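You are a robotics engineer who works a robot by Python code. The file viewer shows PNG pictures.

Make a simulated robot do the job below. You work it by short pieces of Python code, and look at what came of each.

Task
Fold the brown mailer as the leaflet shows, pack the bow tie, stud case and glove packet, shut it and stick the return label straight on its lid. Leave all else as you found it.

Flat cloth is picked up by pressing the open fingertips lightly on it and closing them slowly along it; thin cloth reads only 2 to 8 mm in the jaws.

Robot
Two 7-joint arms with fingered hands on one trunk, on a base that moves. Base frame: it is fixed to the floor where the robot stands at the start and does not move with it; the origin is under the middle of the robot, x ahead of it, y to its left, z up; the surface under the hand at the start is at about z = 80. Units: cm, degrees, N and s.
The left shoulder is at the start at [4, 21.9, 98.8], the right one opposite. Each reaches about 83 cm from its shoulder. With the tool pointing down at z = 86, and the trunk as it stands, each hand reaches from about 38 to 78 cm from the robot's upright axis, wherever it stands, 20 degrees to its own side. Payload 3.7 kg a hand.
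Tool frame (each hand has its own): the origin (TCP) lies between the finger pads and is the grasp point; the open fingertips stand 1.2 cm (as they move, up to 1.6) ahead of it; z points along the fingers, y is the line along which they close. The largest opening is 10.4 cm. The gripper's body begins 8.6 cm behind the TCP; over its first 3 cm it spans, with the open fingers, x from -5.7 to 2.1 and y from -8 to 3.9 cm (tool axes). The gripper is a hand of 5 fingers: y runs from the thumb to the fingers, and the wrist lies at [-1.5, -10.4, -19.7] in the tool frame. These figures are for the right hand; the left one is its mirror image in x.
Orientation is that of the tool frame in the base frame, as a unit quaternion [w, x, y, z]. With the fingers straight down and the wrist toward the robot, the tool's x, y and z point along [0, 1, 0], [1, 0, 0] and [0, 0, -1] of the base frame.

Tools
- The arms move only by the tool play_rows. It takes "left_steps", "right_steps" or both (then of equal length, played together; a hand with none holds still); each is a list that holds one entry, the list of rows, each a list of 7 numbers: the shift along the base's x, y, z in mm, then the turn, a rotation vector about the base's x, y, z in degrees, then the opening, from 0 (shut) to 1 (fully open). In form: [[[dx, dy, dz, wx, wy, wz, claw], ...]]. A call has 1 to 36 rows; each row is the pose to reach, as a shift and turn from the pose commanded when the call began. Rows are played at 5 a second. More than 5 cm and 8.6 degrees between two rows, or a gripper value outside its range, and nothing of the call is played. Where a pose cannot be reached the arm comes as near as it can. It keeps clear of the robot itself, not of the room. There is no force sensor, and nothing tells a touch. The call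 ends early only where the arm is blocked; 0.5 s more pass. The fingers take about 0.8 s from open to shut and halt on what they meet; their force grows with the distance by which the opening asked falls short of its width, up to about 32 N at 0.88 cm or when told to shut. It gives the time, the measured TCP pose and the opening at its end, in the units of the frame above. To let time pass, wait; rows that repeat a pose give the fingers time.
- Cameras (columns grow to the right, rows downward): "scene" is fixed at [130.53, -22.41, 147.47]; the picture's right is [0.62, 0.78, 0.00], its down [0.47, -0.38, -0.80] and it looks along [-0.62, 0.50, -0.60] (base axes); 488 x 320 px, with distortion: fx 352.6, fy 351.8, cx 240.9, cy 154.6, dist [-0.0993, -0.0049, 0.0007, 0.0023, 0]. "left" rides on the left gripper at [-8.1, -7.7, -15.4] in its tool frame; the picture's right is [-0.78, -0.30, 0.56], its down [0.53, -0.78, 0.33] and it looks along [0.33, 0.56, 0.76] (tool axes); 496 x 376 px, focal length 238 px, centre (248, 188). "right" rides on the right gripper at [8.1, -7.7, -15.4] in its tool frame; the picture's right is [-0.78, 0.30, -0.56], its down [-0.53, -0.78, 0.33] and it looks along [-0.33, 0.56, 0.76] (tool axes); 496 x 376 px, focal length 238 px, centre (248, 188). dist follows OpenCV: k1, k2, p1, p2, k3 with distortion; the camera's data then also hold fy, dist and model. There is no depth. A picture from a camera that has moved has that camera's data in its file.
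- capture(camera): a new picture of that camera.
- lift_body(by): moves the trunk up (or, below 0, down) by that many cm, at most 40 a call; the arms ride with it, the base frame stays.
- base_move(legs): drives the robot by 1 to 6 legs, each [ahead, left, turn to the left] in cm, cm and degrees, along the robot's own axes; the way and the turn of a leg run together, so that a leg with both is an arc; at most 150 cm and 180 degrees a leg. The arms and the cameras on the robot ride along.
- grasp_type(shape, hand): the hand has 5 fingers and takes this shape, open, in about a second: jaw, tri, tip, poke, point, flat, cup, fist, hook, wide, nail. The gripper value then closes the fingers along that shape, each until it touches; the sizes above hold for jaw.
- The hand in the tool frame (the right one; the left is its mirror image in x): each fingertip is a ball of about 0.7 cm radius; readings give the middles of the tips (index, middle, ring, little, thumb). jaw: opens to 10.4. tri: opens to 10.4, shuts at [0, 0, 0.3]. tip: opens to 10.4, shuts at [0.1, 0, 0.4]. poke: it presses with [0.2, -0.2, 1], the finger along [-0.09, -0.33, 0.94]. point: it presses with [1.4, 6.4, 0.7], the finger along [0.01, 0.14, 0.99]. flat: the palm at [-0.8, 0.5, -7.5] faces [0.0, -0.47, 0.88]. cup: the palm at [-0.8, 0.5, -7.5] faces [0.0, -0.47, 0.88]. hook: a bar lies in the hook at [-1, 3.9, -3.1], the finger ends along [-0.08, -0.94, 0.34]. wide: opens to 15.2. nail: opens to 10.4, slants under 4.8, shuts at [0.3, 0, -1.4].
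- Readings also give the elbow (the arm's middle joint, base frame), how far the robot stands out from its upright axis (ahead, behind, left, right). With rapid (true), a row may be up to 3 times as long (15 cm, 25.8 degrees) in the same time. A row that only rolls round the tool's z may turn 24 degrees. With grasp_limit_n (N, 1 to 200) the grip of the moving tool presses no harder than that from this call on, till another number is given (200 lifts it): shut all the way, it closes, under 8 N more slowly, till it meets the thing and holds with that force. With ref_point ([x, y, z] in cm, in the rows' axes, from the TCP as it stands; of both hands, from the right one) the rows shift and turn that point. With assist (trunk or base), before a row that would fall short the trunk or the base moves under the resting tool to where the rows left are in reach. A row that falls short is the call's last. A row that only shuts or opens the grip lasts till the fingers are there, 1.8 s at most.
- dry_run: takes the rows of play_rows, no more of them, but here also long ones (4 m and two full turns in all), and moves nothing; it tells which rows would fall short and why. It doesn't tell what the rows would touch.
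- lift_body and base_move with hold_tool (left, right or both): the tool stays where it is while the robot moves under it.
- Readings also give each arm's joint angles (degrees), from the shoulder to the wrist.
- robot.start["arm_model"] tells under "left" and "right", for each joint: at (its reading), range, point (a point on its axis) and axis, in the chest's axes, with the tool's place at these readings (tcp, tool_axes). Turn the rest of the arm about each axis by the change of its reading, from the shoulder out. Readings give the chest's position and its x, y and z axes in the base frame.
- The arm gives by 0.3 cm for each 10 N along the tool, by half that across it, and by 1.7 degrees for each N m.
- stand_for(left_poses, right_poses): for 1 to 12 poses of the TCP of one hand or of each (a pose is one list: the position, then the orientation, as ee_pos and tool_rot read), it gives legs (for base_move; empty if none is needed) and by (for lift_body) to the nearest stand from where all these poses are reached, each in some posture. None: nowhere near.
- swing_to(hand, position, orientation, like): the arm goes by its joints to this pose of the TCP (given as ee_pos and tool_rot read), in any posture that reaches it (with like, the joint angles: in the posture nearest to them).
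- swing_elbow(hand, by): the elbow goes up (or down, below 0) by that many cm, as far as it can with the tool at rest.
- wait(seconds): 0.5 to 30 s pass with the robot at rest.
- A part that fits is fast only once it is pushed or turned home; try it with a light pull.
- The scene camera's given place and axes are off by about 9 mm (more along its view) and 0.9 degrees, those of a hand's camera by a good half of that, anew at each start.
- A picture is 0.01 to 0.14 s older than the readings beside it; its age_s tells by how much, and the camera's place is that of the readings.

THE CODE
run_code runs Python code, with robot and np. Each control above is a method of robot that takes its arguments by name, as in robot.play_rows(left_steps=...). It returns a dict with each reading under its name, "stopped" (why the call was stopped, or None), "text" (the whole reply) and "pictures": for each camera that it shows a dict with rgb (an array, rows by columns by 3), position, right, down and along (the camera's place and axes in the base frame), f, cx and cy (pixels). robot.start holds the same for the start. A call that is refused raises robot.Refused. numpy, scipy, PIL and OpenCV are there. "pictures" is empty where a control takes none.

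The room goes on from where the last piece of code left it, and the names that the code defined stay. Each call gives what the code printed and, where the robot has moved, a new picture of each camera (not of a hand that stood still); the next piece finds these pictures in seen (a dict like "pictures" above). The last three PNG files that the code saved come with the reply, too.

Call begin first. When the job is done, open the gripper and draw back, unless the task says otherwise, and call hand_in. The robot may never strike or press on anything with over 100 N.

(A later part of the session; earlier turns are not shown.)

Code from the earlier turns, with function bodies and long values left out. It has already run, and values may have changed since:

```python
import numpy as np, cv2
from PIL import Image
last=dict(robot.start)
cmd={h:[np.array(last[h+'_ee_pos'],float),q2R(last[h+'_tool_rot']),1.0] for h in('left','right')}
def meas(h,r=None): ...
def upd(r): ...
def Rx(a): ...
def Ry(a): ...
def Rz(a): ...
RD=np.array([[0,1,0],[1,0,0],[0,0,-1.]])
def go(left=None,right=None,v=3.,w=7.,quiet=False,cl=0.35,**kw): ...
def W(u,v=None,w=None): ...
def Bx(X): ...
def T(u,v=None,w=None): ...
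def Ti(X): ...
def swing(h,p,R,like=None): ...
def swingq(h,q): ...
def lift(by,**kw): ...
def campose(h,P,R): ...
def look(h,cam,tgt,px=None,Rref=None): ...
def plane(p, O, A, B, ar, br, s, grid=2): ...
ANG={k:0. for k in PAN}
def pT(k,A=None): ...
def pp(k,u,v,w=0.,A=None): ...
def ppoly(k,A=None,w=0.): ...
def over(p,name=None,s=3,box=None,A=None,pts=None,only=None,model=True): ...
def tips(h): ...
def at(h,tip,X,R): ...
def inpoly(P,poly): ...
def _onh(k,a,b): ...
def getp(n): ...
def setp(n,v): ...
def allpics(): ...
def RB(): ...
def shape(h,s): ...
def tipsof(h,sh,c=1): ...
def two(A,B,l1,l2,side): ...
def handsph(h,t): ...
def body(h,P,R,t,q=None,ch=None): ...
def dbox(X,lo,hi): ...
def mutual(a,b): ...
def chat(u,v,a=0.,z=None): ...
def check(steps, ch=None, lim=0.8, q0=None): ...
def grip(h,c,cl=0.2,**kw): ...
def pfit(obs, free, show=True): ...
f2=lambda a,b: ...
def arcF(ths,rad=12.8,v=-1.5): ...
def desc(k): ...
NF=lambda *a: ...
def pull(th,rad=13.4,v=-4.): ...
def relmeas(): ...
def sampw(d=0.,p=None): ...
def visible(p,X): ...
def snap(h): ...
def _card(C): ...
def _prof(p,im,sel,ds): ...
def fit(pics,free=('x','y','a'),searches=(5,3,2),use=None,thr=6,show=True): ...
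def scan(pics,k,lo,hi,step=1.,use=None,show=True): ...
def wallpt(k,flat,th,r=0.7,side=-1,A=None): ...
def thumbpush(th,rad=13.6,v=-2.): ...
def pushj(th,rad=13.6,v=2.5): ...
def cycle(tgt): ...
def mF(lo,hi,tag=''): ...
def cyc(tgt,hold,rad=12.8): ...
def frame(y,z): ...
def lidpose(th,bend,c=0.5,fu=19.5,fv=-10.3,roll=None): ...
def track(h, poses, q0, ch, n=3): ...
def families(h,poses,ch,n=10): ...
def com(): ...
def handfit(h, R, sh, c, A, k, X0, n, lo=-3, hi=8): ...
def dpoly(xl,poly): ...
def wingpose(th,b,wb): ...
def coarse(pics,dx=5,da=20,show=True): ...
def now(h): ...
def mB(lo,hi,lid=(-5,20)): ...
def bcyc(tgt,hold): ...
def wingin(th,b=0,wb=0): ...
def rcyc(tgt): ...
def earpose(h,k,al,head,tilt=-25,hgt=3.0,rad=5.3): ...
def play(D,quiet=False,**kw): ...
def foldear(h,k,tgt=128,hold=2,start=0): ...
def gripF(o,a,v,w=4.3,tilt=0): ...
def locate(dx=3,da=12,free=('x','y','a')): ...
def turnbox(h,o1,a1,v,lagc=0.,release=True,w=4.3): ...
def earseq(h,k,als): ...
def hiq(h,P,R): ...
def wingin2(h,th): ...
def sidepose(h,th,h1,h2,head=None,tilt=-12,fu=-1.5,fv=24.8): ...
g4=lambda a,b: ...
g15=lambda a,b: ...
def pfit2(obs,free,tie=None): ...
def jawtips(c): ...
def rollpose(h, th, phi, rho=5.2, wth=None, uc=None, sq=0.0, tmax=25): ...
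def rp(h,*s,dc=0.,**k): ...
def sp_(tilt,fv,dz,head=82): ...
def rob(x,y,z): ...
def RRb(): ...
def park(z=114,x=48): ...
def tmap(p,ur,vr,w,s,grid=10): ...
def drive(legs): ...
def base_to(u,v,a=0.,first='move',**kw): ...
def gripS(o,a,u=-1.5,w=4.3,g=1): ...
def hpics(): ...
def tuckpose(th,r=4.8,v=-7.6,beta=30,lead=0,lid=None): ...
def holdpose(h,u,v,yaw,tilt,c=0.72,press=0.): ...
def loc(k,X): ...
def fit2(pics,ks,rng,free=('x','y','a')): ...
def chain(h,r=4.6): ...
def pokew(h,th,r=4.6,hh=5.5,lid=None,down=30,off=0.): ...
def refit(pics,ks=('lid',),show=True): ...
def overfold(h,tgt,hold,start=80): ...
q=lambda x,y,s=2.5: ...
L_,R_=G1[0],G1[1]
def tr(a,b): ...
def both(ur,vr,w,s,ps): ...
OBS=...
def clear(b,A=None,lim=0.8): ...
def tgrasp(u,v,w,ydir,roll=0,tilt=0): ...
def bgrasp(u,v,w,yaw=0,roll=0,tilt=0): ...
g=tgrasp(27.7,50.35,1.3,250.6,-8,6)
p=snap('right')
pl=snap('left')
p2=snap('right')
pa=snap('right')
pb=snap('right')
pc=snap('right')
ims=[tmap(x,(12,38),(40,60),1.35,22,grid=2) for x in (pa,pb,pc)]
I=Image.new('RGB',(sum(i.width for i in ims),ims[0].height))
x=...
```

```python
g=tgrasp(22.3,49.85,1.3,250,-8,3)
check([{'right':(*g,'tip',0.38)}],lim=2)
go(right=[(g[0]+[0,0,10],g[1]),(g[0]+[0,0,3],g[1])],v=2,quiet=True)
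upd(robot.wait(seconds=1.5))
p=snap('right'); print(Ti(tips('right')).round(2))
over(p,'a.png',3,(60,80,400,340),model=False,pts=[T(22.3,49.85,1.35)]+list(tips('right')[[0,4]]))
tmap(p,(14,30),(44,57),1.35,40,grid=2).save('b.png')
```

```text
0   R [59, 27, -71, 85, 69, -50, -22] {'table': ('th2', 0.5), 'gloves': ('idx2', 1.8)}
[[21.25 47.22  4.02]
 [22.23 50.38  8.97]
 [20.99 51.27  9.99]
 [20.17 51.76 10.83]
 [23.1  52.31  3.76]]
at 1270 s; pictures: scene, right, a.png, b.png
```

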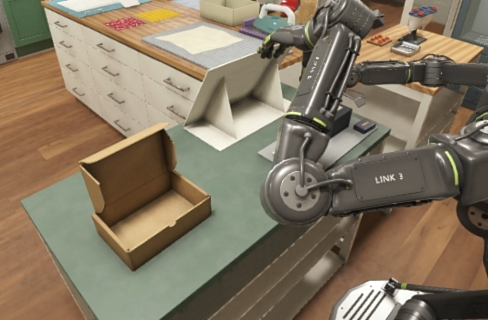

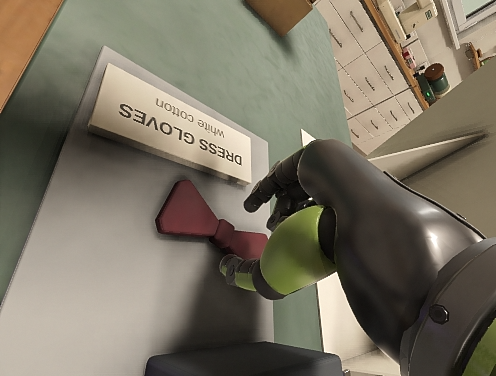

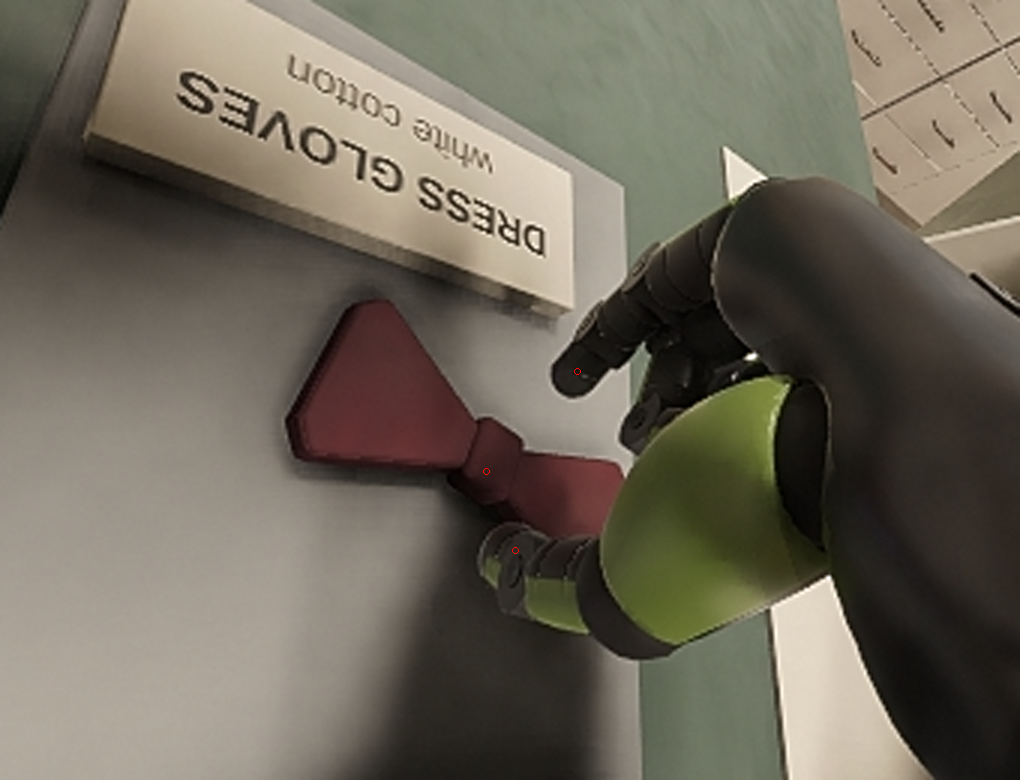

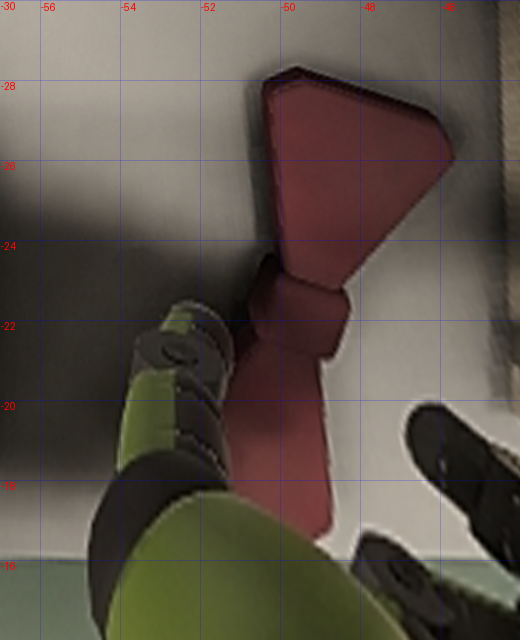

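```python
g=tgrasp(22.25,49.7,1.35,251,-8,3)
go(right=[g],v=0.8,quiet=True); print(Ti(tips('right'))[[0,4]].round(2),(meas('right')[0]-cmd['right'][0]).round(2))
grip('right',0,cl=0.05,grasp_limit_n=7); print('gap',last['right_finger_gap'],Ti(tips('right'))[[0,4]].round(2))
go(right=[(g[0]+[0,0,4],g[1])],v=0.8,quiet=True); print('gap',last['right_finger_gap'])
p=snap('right'); over(p,'a.png',3,(60,80,400,340),model=False)
```

```text
[[21.36 47.07  1.62]
 [23.05 52.24  1.48]] [ 0.07 -0.08  0.5 ]
gap 2.07 [[21.97 48.21  1.4 ]
 [22.84 51.39  1.22]]
gap 2.21
at 1275 s; pictures: scene, right, a.png
```

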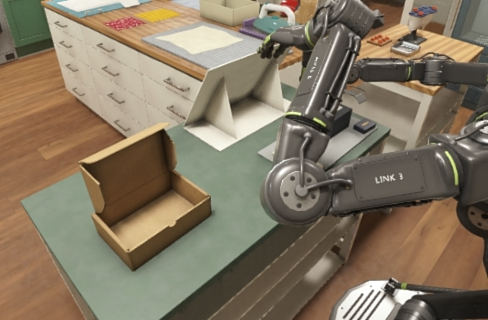

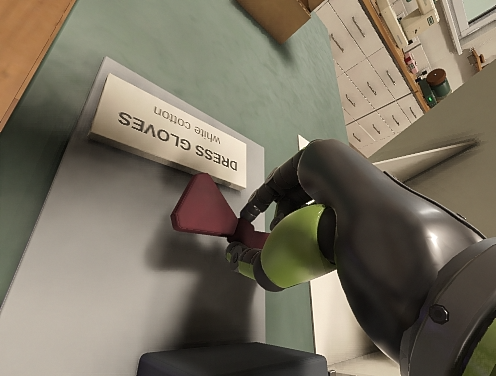

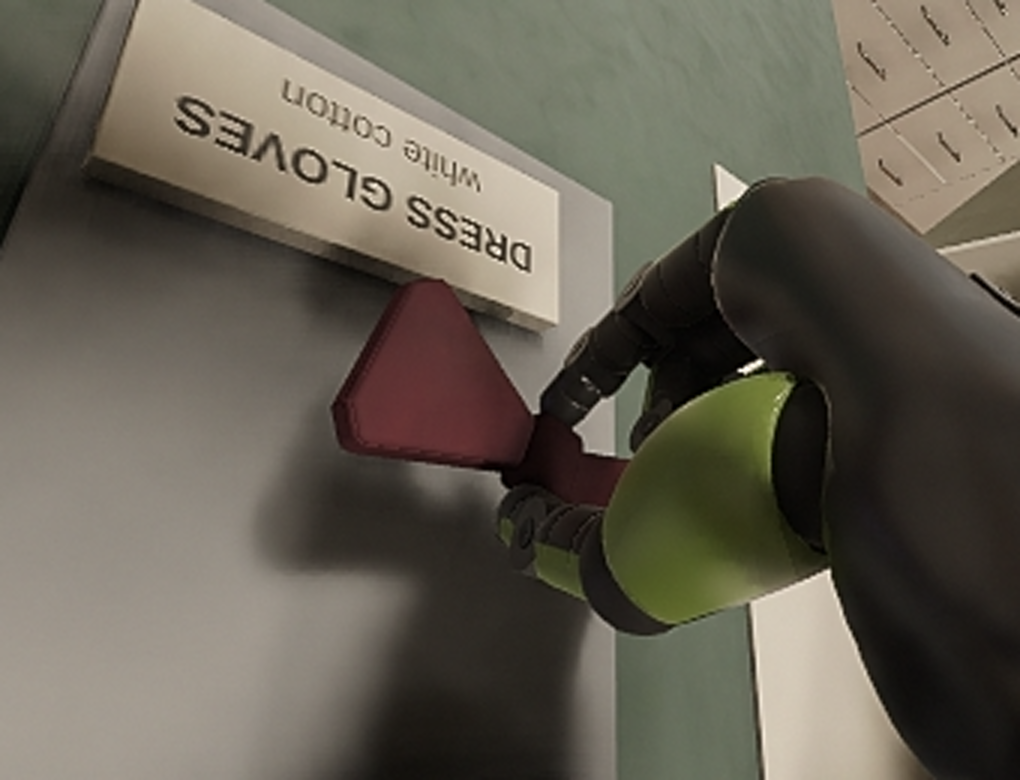

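```python
go(right=[(g[0]+[0,0,15],g[1])],v=2,quiet=True)
Rc=RRb()@Ry(-3)@Rx(-8)@RD
go(right=[(rob(44,-10,80.4+17),Rc)],v=2,w=5,quiet=True); print('gap',last['right_finger_gap'])
base_to(74,-2.5,181.5)
pics=allpics(); fit(pics,('x','y','a','F','lid','wR','wL','B','tuck'),searches=(4,3,2))
over(pics[1],'a.png',2); print('gap',last['right_finger_gap'])
ws=[bgrasp(u,-3.6,w,0,-8,t) for u,w,t in((-6,12,3),(-1,9.5,5),(1.5,7,6),(2.4,3,6),(2.4,1.3,6))]
check([{'right':(*w_,'tip',0.22)} for w_ in ws],lim=1.2)
```

```text
gap 2.08
base [73.8 -2.1  0. ] -178.8 None {} [53.3, 34.5, 55.2, 43.6]
fit: T [16.82 -4.    0.  ] yaw -178.7 {'F': (83.0, 0.9), 'lid': (-9.7, 1.4), 'wR': (99.9, 0.8), 'wL': (94.8, 0.6), 'B': (94.8, 1.1), 'tuck': (72.8, 0.7)} n [171, 113, 190] med 0.38
gap 1.8
0   R [69, 17, -74, 103, 30, -100, 69] {}
1   R [67, 15, -74, 92, 26, -91, 65] {}
2   R [65, 14, -74, 85, 23, -85, 64] {'lid': ('mid1', 0.9)}
3   R [62, 12, -75, 79, 19, -80, 64] {'B': ('mid1', -0.3), 'lid': ('mid1', -0.2)}
4   R [60, 12, -75, 78, 18, -78, 64] {'base': ('th2', 0.3), 'B': ('mid1', -0.1), 'lid': ('mid1', 0.2), 'table': ('th2', 0.4)}
at 1284 s; pictures: scene, right, left, a.png
```

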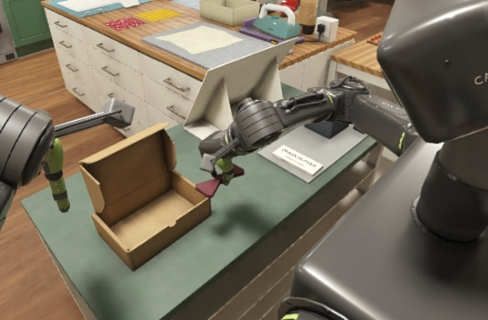

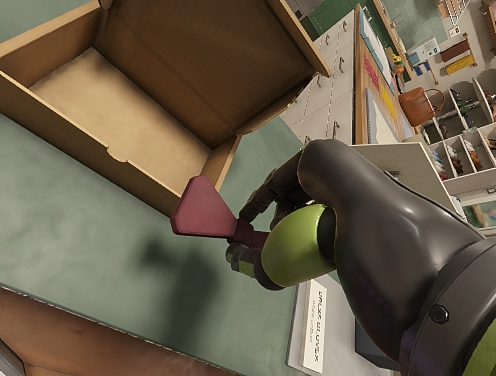

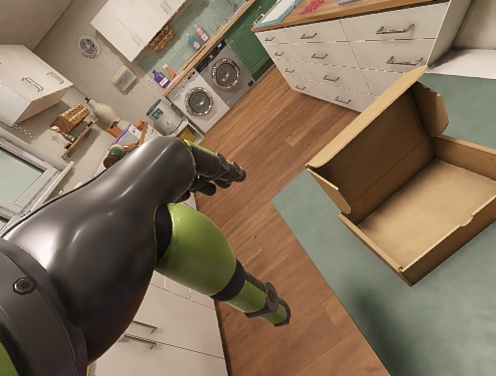

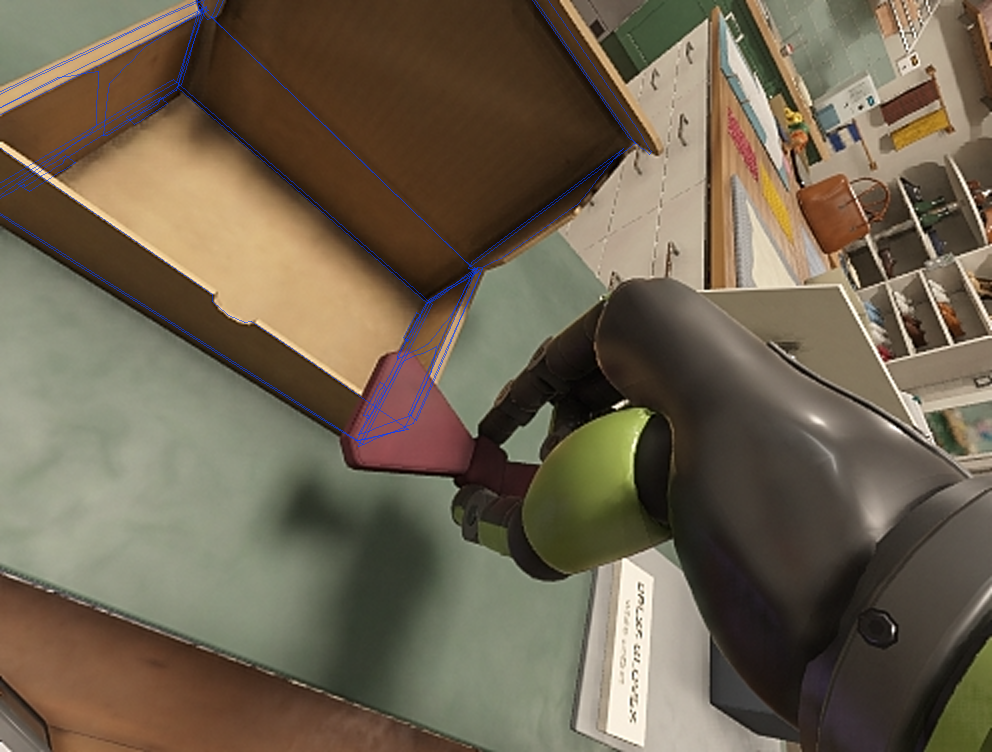

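```python
ANG.update(B=91,lid=-4); fit(pics,('x','y','a','F','lid'),searches=(3,2))
ws=[bgrasp(u,-3.6,w,0,-8,t) for u,w,t in((-8,13,3),(-2,10,5),(0.8,7,5),(1.9,3,5),(1.9,1.35,5))]
go(right=ws[:4],v=2,w=4,quiet=True); print('gap',last['right_finger_gap'])
go(right=ws[4:],v=0.6,quiet=True); print(Bx(tips('right'))[[0,4]].round(2),(meas('right')[0]-cmd['right'][0]).round(2))
cmd['right'][2]=0.12
grip('right',0.3,cl=0.06)
p=snap('right'); over(p,'a.png',2)
```

```text
fit: T [17.14 -3.99  0.  ] yaw -178.8 {'F': (85.5, 0.7), 'lid': (-5.5, 0.2)} n [166, 112, 188] med 0.45
gap 1.79
[[ 3.43 -3.77  1.09]
 [ 0.16 -3.91  0.92]] [0.09 0.17 0.  ]
at 1290 s; pictures: scene, right, a.png
```

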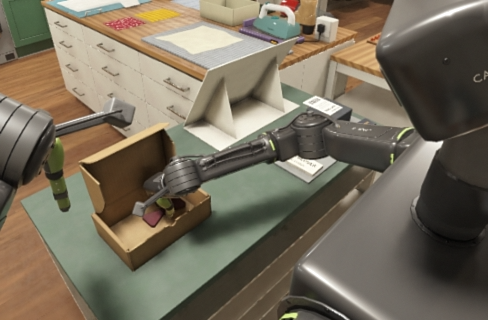

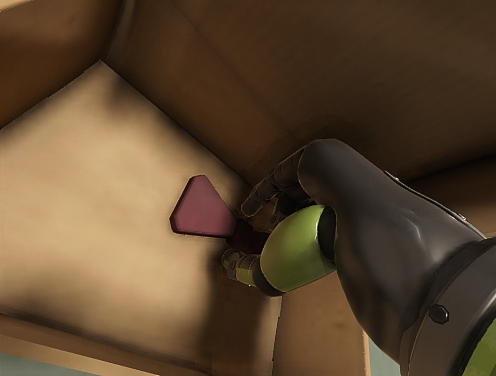

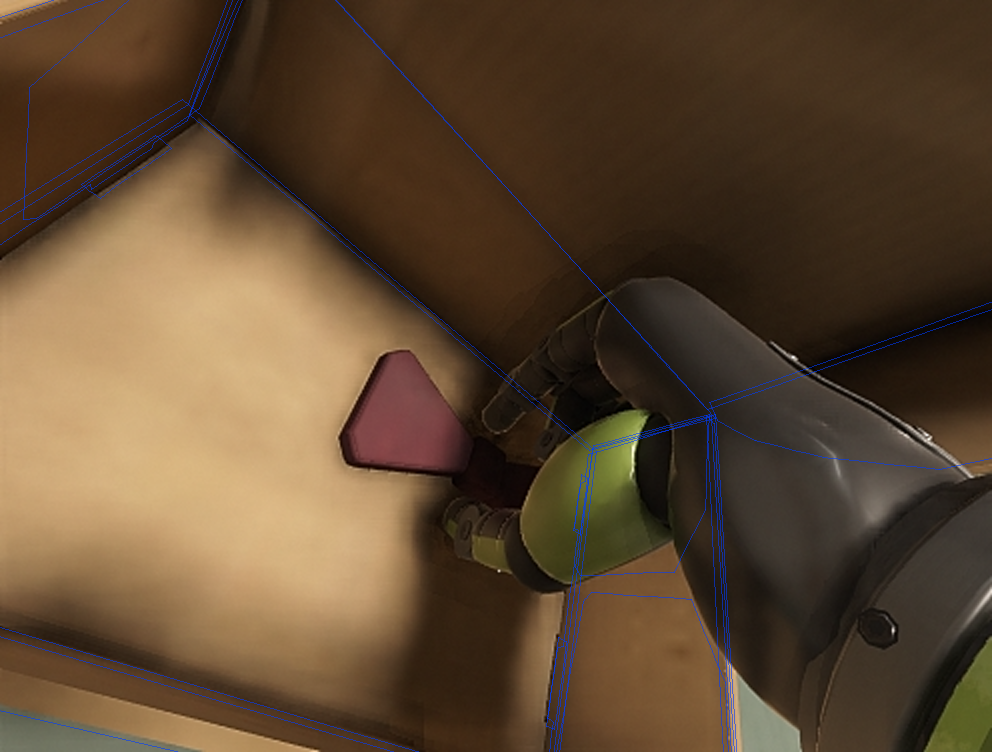

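```python
go(right=[bgrasp(1.7,-3.6,4,0,-8,5),bgrasp(-1.0,-3.6,6,0,-8,8)],v=1.2,quiet=True)
grip('right',0.42,cl=0.15); shape('right','poke')
print(((tips('right')-meas('right')[0])@meas('right')[1]).round(2))
p=snap('right'); 
def bmap(p,ur,vr,w,s,grid=2):
    return plane(p,W(np.array([0,0,w],float)),-RB()[:,1],-RB()[:,0],(-vr[1],-vr[0]),(-ur[1],-ur[0]),s,grid)
bmap(p,(-9,9),(-13,13),1.0,35).save('a.png')
def pokeb(u,v,w,tilt=18,roll=-8,yaw=0,h='right'):
    R=RB()@Rz(yaw)@Ry(-tilt)@Rx(roll)@RD; return at(h,tipsof(h,'poke')[0],W(np.array([u,v,w],float)),R),R
check([{'right':(*pokeb(u,-3.8,w),'poke',1)} for u,w in((-1,4),(-1,0.9),(2.8,0.9))],lim=1.2)
```

```text
[[ 0.19  0.01  0.28]
 [-0.94 -0.45 -4.72]
 [-2.44 -0.67 -5.65]
 [-3.69 -0.75 -6.18]
 [ 0.57 -0.29 -4.11]]
0   R [53, 17, -75, 96, 1, -86, 70] {'F': ('th1', 0.4)}
1   R [50, 16, -75, 93, -3, -82, 72] {'base': ('idx2', 0.3), 'F': ('th1', -1.4), 'table': ('idx2', 0.4)}
2   R [53, 14, -75, 84, 0, -76, 70] {'base': ('idx2', 0.3), 'B': ('mid1', 0.8), 'table': ('idx2', 0.4)}
at 1295 s; pictures: scene, right, a.png
```

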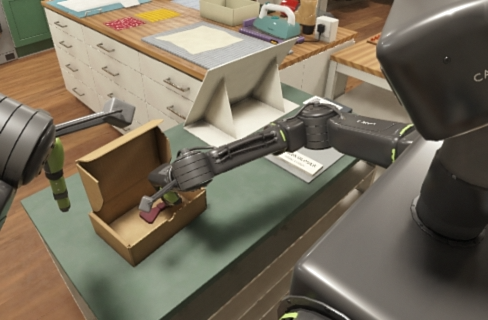

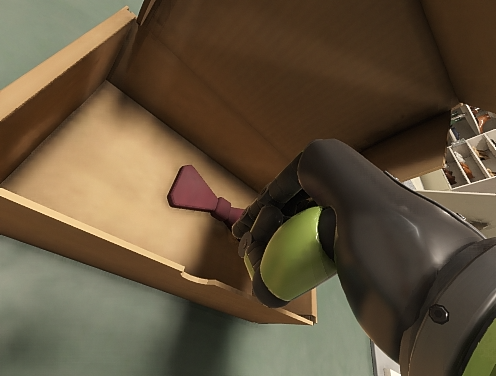

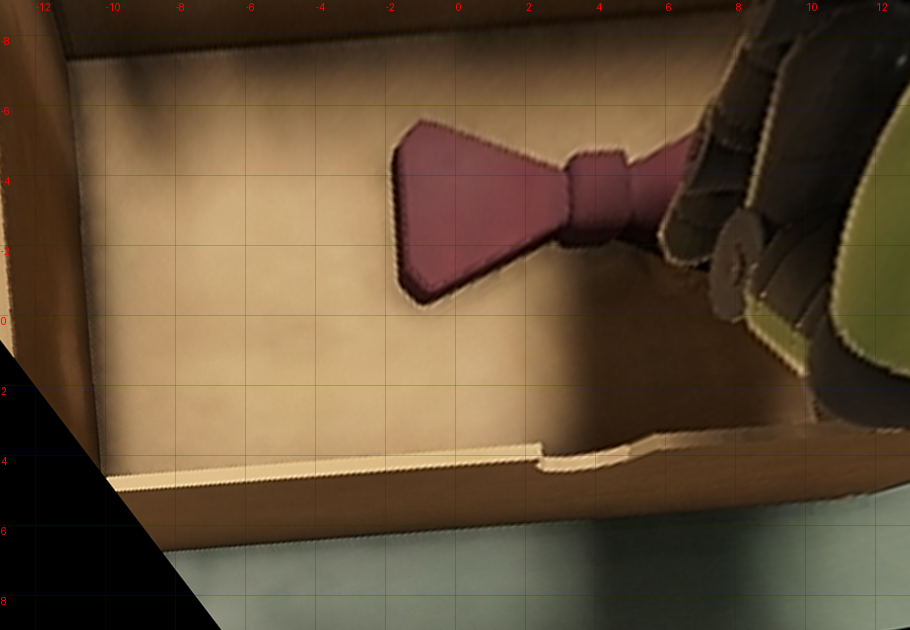

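```python
pics=allpics(); coarse(pics,2,8); fit(pics,('x','y','a','F','B','lid'),searches=(4,3,2))
over(pics[1],'b.png',2); bmap(pics[1],(-9,9),(-13,13),1.0,35).save('a.png')
check([{'right':(*pokeb(u,-3.8,w,t),'poke',1)} for u,w,t in((-1,4,8),(-0.6,0.9,6),(1.2,0.9,12),(2.8,0.9,20))],lim=1.2)
```

```text
coarse [15.9 -3.9  0. ] -175.8 120
fit: T [15.29 -3.86  0.  ] yaw -174.5 {'F': (84.4, 0.8), 'B': (94.2, 1.3), 'lid': (-8.5, 1.6)} n [124, 60, 144] med 0.34
0   R [60, 17, -74, 88, 17, -80, 62] {}
1   R [58, 15, -74, 83, 17, -76, 61] {'base': ('idx2', 0.3), 'F': ('th1', -0.4), 'table': ('idx2', 0.4)}
2   R [56, 15, -74, 82, 10, -73, 63] {'base': ('idx2', 0.3), 'F': ('th1', 0.8), 'table': ('idx2', 0.4)}
3   R [52, 14, -73, 81, -2, -68, 66] {'base': ('idx2', 0.3), 'B': ('mid1', 0.6), 'lid': ('mid1', 1.0), 'table': ('idx2', 0.4)}
at 1295 s; pictures: b.png, a.png
```

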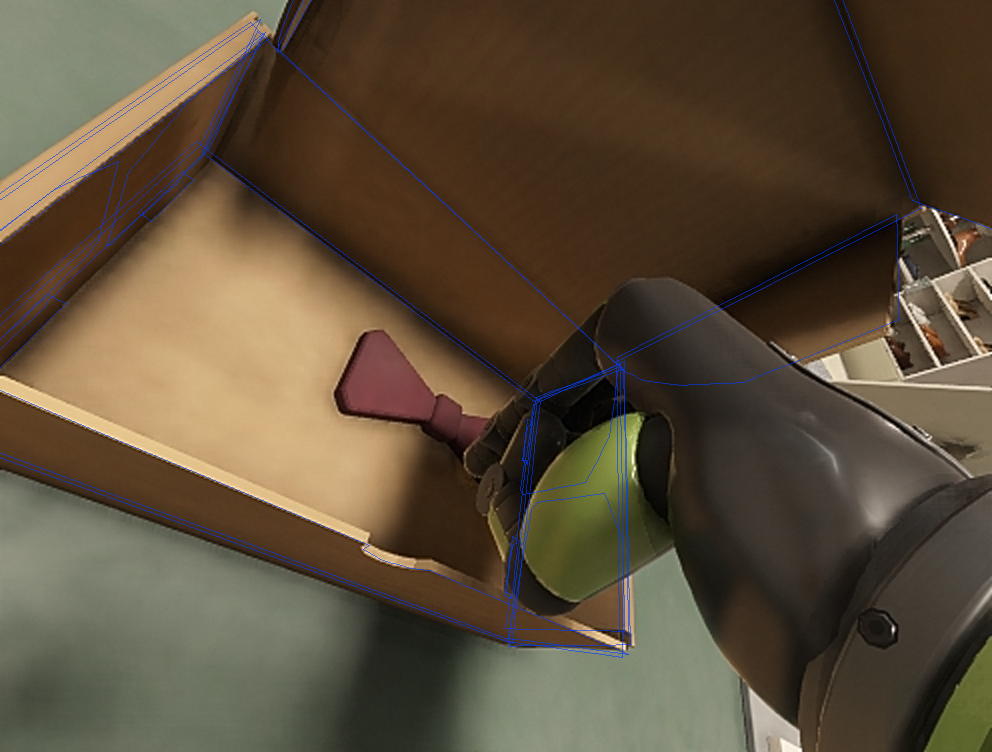

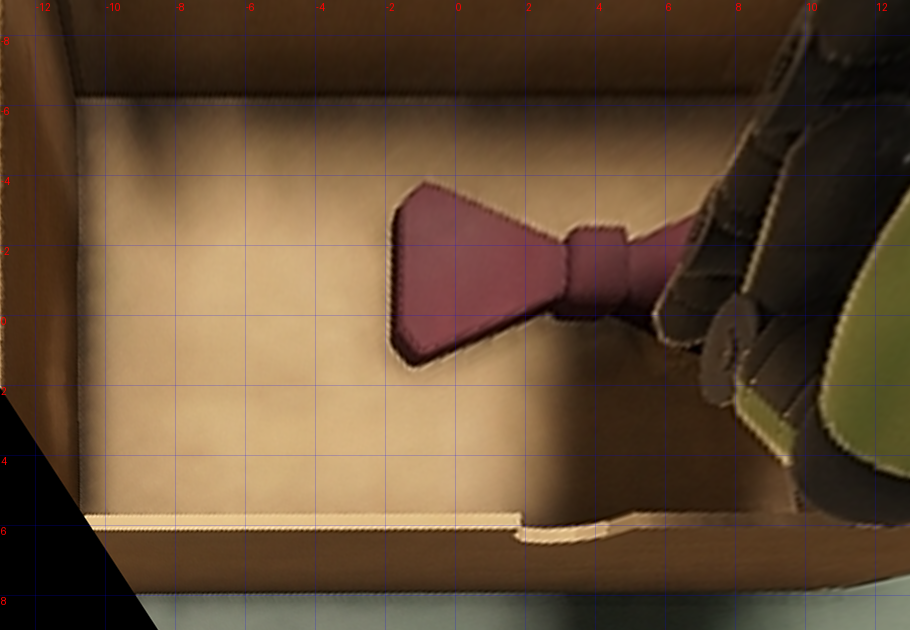

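```python
ANG.update(B=92,lid=-6)
seq=[(-0.8,4,4),(-0.75,0.85,-1),(0.3,0.85,5),(1.5,0.85,12),(2.7,0.85,21)]
check([{'right':(*pokeb(u,-3.9,w,t),'poke',1)} for u,w,t in seq],lim=1.0)
go(right=[pokeb(u,-3.9,w,t) for u,w,t in seq],v=0.6,w=3,quiet=True)
go(right=[pokeb(u,-3.9,w,t) for u,w,t in ((2.0,1.5,17),(0.5,5,14),(-1.5,9,10),(-6,13,5))],v=1.5,w=4,quiet=True)
pics=allpics(); fit(pics,('x','y','a','F','lid'),searches=(4,3,2))
over(pics[1],'b.png',2); bmap(pics[1],(-9,9),(-13,13),1.0,35).save('a.png')
```

```text
0   R [62, 16, -74, 85, 23, -80, 60] {}
1   R [62, 14, -75, 78, 27, -77, 57] {'base': ('idx2', 0.2), 'F': ('th1', 0.4), 'table': ('idx2', 0.3)}
2   R [59, 14, -75, 80, 20, -75, 60] {'base': ('idx2', 0.2), 'F': ('th1', 0.6), 'table': ('idx2', 0.3)}
3   R [56, 15, -74, 81, 10, -72, 63] {'base': ('idx2', 0.2), 'table': ('idx2', 0.3)}
4   R [52, 15, -72, 82, -3, -68, 67] {'base': ('idx2', 0.2), 'B': ('mid1', 1.0), 'table': ('idx2', 0.3)}
fit: T [15.39 -3.84  0.  ] yaw -174.4 {'F': (85.1, 0.4), 'lid': (-6.4, 0.1)} n [124, 126, 150] med 0.42
at 1302 s; pictures: scene, right, b.png, a.png
```

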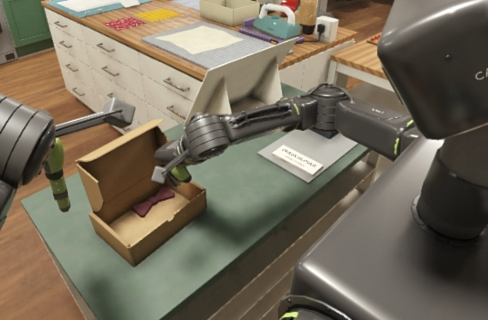

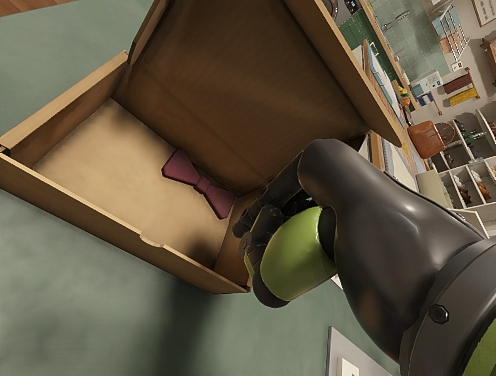

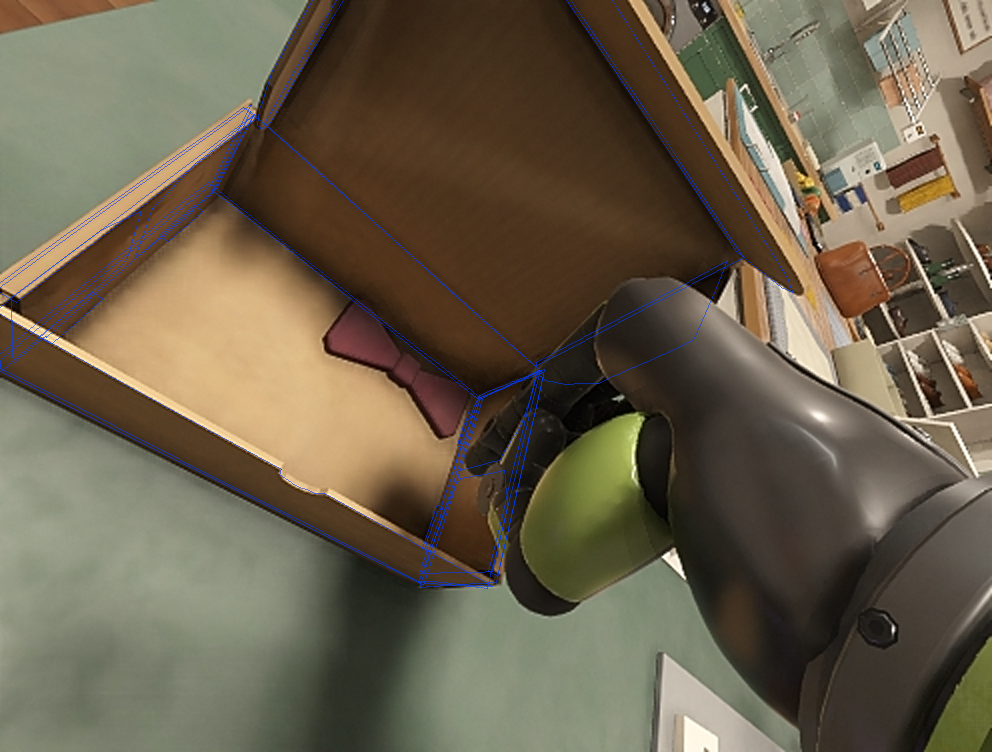

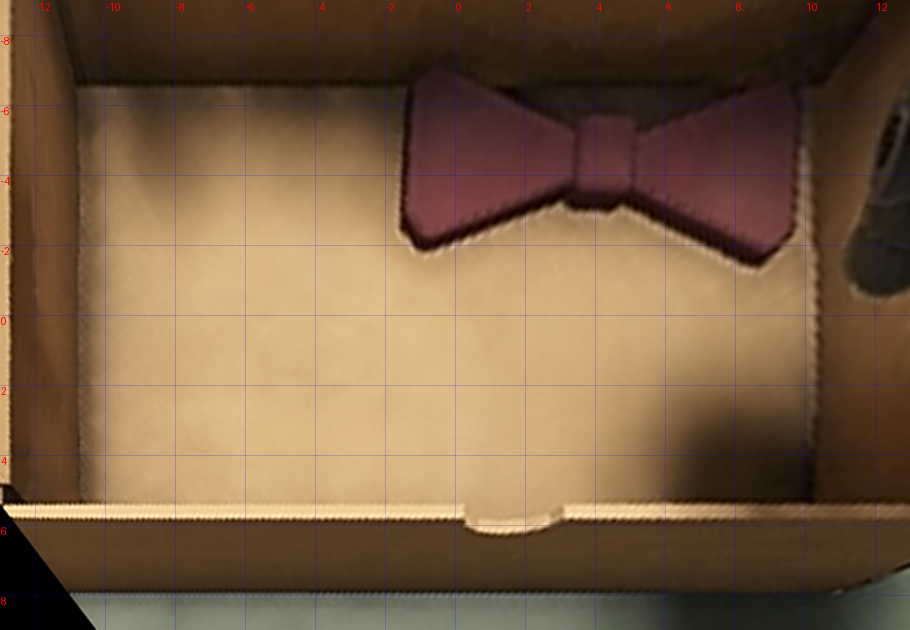

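```python
go(right=[(rob(42,-12,80.4+24),RRb()@Ry(-3)@RD)],v=2.5,quiet=True)
base_to(78,56,180)
shape('right','tri'); grip('right',0.6,cl=0.15)
print(((tips('right')-meas('right')[0])@meas('right')[1]).round(2))
OBS.pop('studs')
g=tgrasp(31.3,73.0,1.9,175,8,0)
check([{'right':(g[0]+[0,0,z],g[1],'tri',0.6)} for z in (6,3,0)],lim=2)
go(right=[(g[0]+[0,0,18],g[1]),(g[0]+[0,0,9],g[1])],quiet=True); pa=snap('right')
go(right=[(g[0]+[0,0,3.5],g[1])],v=1.5,quiet=True); upd(robot.wait(seconds=1.5))
p=snap('right'); print(Ti(tips('right')).round(2))
over(p,'a.png',3,(60,80,400,340),model=False,pts=[T(31.3,73.1,2.2)]+list(tips('right')[[0,1,4]]))
def row(ims,name):
    I=Image.new('RGB',(sum(i.width for i in ims),max(i.height for i in ims))); x=0
    for i in ims: I.paste(i,(x,0)); x+=i.width
    I.save(name)
row([tmap(x,(26,37),(66,80),2.2,35,grid=2) for x in (R_,pa,p)],'b.png')
```

```text
base [78.7 55.5  0. ] 179.4 None {} [53.3, 34.2, 55.0, 48.9]
[[ 0.88  3.79  0.35]
 [-0.87  3.78  0.39]
 [-2.53 -0.76 -5.47]
 [-3.66 -0.89 -6.16]
 [ 0.03 -3.85  0.32]]
0   R [49, 50, -58, 121, 36, -79, 68] {'BLOCK': ('idx2', 1.7)}
1   R [45, 49, -59, 119, 32, -76, 68] {'BLOCK': ('idx2', 1.7)}
2   R [41, 48, -59, 116, 28, -72, 68] {'table': ('mid2', 0.9), 'BLOCK': ('idx2', 1.7)}
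[[27.28 72.34  5.08]
 [27.45 74.06  4.79]
 [32.19 76.12 10.36]
 [32.36 77.25 10.9 ]
 [34.97 72.5   4.99]]
at 1317 s; pictures: scene, right, left, a.png, b.png
```

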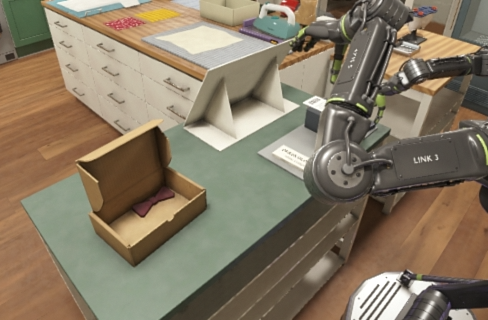

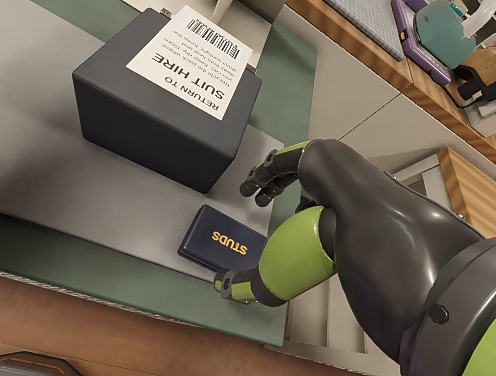

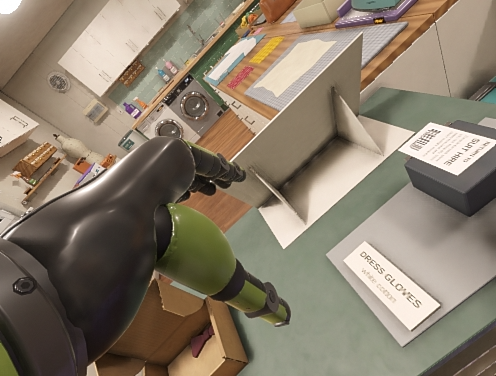

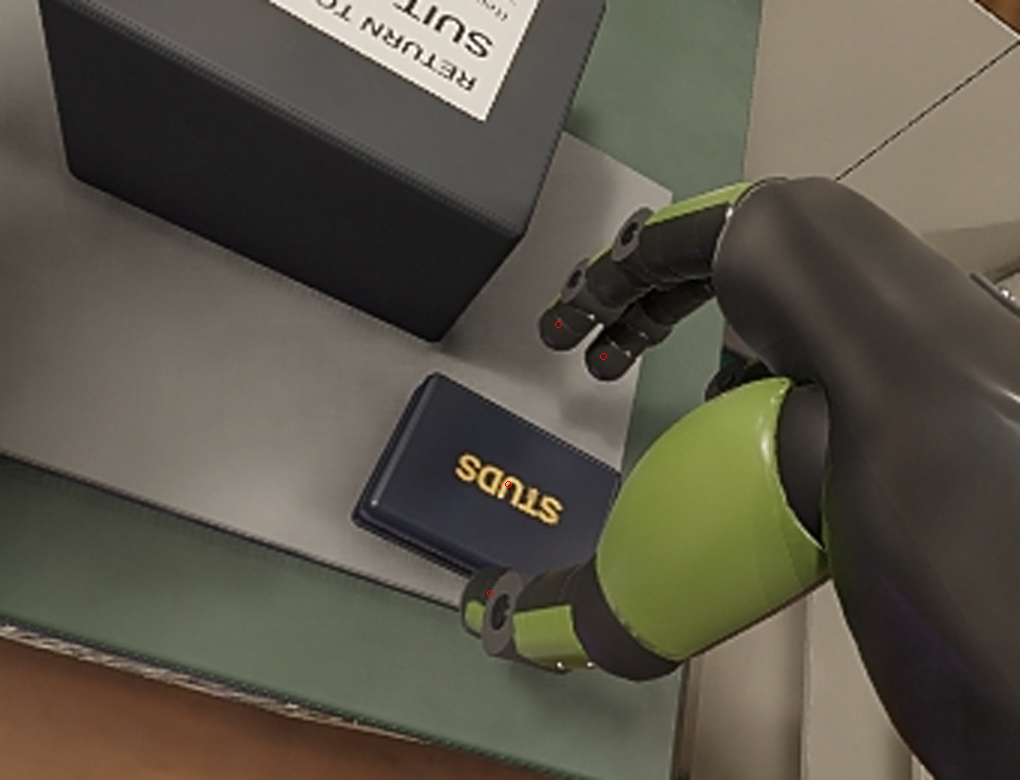

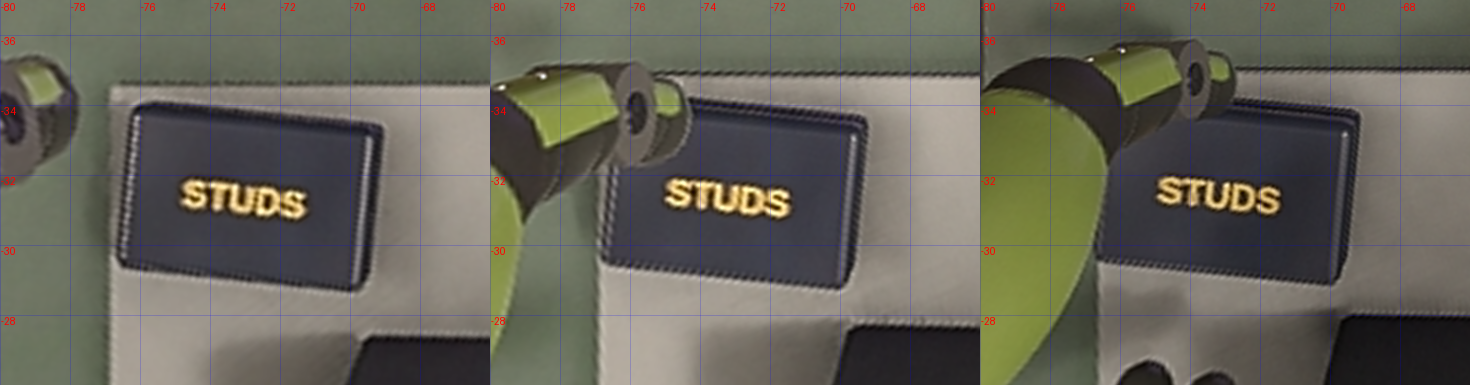

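```python
g=tgrasp(31.45,73.2,1.85,175,8,0)
go(right=[g],v=0.8,quiet=True); print(Ti(tips('right'))[[0,1,4]].round(2),(meas('right')[0]-cmd['right'][0]).round(2))
grip('right',0,cl=0.05,grasp_limit_n=10); print('gap',last['right_finger_gap'],Ti(tips('right'))[[0,1,4]].round(2))
go(right=[(g[0]+[0,0,4],g[1])],v=0.8,quiet=True); print('gap',last['right_finger_gap'])
p=snap('right'); over(p,'a.png',3,(60,80,400,340),model=False)
```

```text
[[27.55 72.78  1.67]
 [27.71 74.5   1.38]
 [35.23 72.96  1.57]] [-0.07  0.16  0.04]
gap 4.33 [[28.31 72.72  1.6 ]
 [28.43 74.47  1.38]
 [34.18 73.03  1.64]]
gap 4.41
at 1323 s; pictures: scene, right, a.png
```

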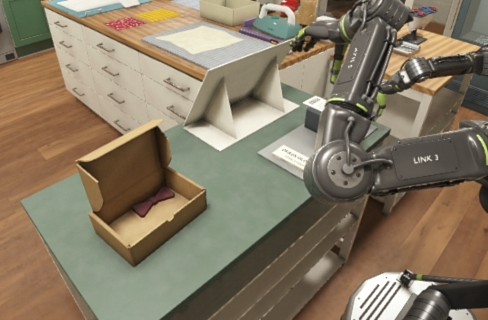

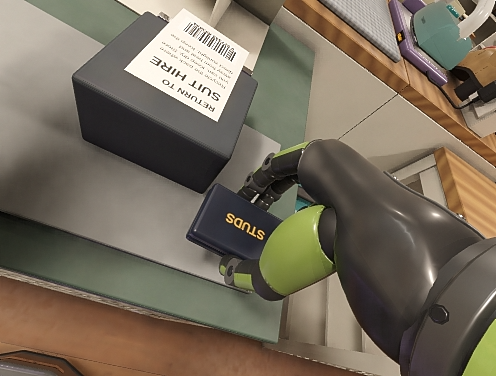

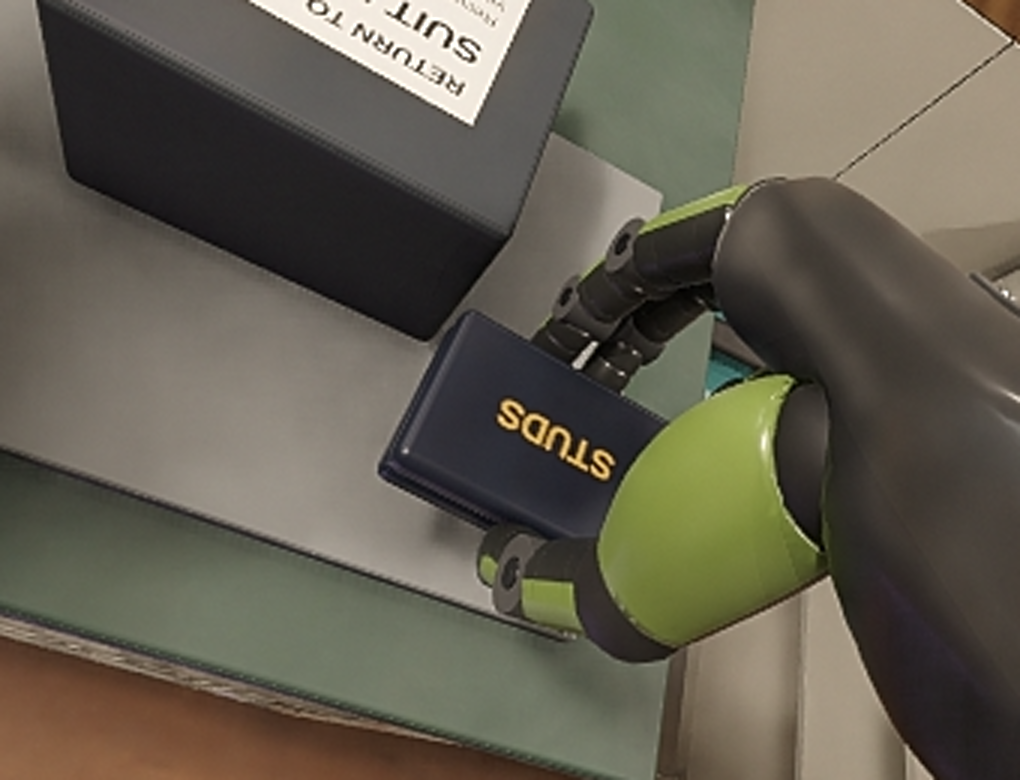

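```python
go(right=[(g[0]+[0,0,16],g[1])],v=2,quiet=True)
go(right=[(rob(44,-10,80.4+18),RRb()@Rx(8)@RD)],v=2,w=5,quiet=True)
base_to(73,-1,185.5); print('gap',last['right_finger_gap'])
pics=allpics(); fit(pics,('x','y','a','F','lid'),searches=(4,3,2))
ws=[bgrasp(u,5.6,w,0,8,0) for u,w in((-8,13),(-2,10),(-0.5,7),(0.4,3),(0.4,1.4))]
check([{'right':(*w_,'tri',0.55),'left':(*cmd['left'][:2],'jaw',1)} for w_ in ws],lim=1.5)
```

```text
base [72.8 -0.2  0. ] -175.4 None {} [53.3, 34.2, 55.0, 49.6]
gap 4.39
fit: T [15.47 -3.93  0.  ] yaw -174.4 {'F': (84.9, 0.4), 'lid': (-6.6, 0.2)} n [158, 153, 197] med 0.43
0   L [81, 61, -45, 127, 68, -85, 45] {} R [65, 13, -69, 103, 33, -94, 77] {} M('th2', 'cam', 8.4)
1   L [81, 61, -45, 127, 68, -85, 45] {} R [65, 10, -69, 88, 32, -83, 70] {} M('idx2', 'cam', 10.1)
2   L [81, 61, -45, 127, 68, -85, 45] {} R [63, 9, -70, 83, 30, -78, 68] {'lid': ('mid1', 1.1)} M('idx2', 'cam', 12.0)
3   L [81, 61, -45, 127, 68, -85, 45] {} R [59, 8, -70, 77, 27, -72, 67] {'B': ('mid1', -0.0), 'lid': ('mid1', 0.0)} M('idx2', 'cam', 15.3)
4   L [81, 61, -45, 127, 68, -85, 45] {} R [58, 8, -71, 76, 26, -70, 67] {'base': ('mid2', 0.3), 'B': ('mid1', 0.0), 'lid': ('mid1', 0.8), 'table': ('mid2', 0.4)} M('idx2', 'cam', 16.8)
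at 1330 s; pictures: scene, right, left
```

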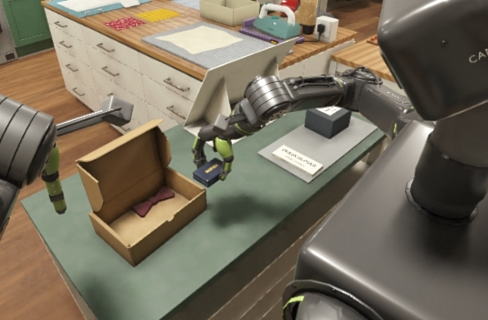

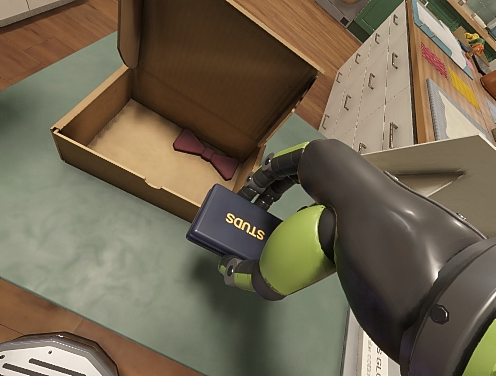

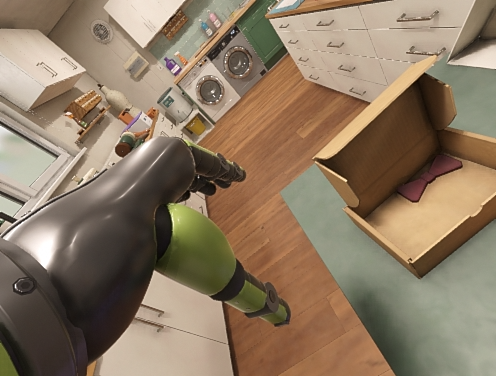

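```python
def studpose(u,t,dz=0): return bgrasp(u,5.6,1.35+2.9*np.sin(np.radians(t))*0.85+dz,0,8,t)
ws=[bgrasp(-8,5.6,13,0,8,0),bgrasp(-2,5.6,10,0,8,3),bgrasp(0,5.6,7,0,8,10),studpose(1.6,17,1.5),studpose(1.8,17)]
check([{'right':(*w_,'tri',0.55)} for w_ in ws[2:]],lim=1.2)
go(right=ws[:4],v=2,w=4,quiet=True); go(right=ws[4:],v=0.5,quiet=True)
print(Bx(tips('right'))[[0,1,4]].round(2),(meas('right')[0]-cmd['right'][0]).round(2))
cmd['right'][2]=0.36; grip('right',0.54,cl=0.04)
pa=snap('right')
go(right=[studpose(1.5,15,2.5),studpose(0,12,4.5)],v=0.8,quiet=True)
pics=allpics(); fit(pics,('x','y','a','F','lid'),searches=(4,3,2))
over(pa,'b.png',2); bmap(pics[1],(-9,9),(-13,13),1.6,35).save('a.png')
```

```text
0   R [57, 10, -69, 88, 16, -76, 70] {}
1   R [50, 9, -68, 84, 3, -68, 72] {'B': ('mid2', 0.6), 'lid': ('mid1', 0.2)}
2   R [49, 9, -68, 82, 1, -65, 72] {'base': ('th2', 0.2), 'B': ('mid1', -0.1), 'lid': ('mid1', -0.1), 'table': ('th2', 0.4)}
[[ 4.83  6.53  2.64]
 [ 4.93  4.79  2.45]
 [-0.65  5.65  0.98]] [-0.07 -0.07 -0.03]
fit: T [15.31 -3.86  0.  ] yaw -174.5 {'F': (84.3, 0.6), 'lid': (-5.9, 0.2)} n [123, 78, 140] med 0.40
at 1340 s; pictures: scene, right, b.png, a.png
```

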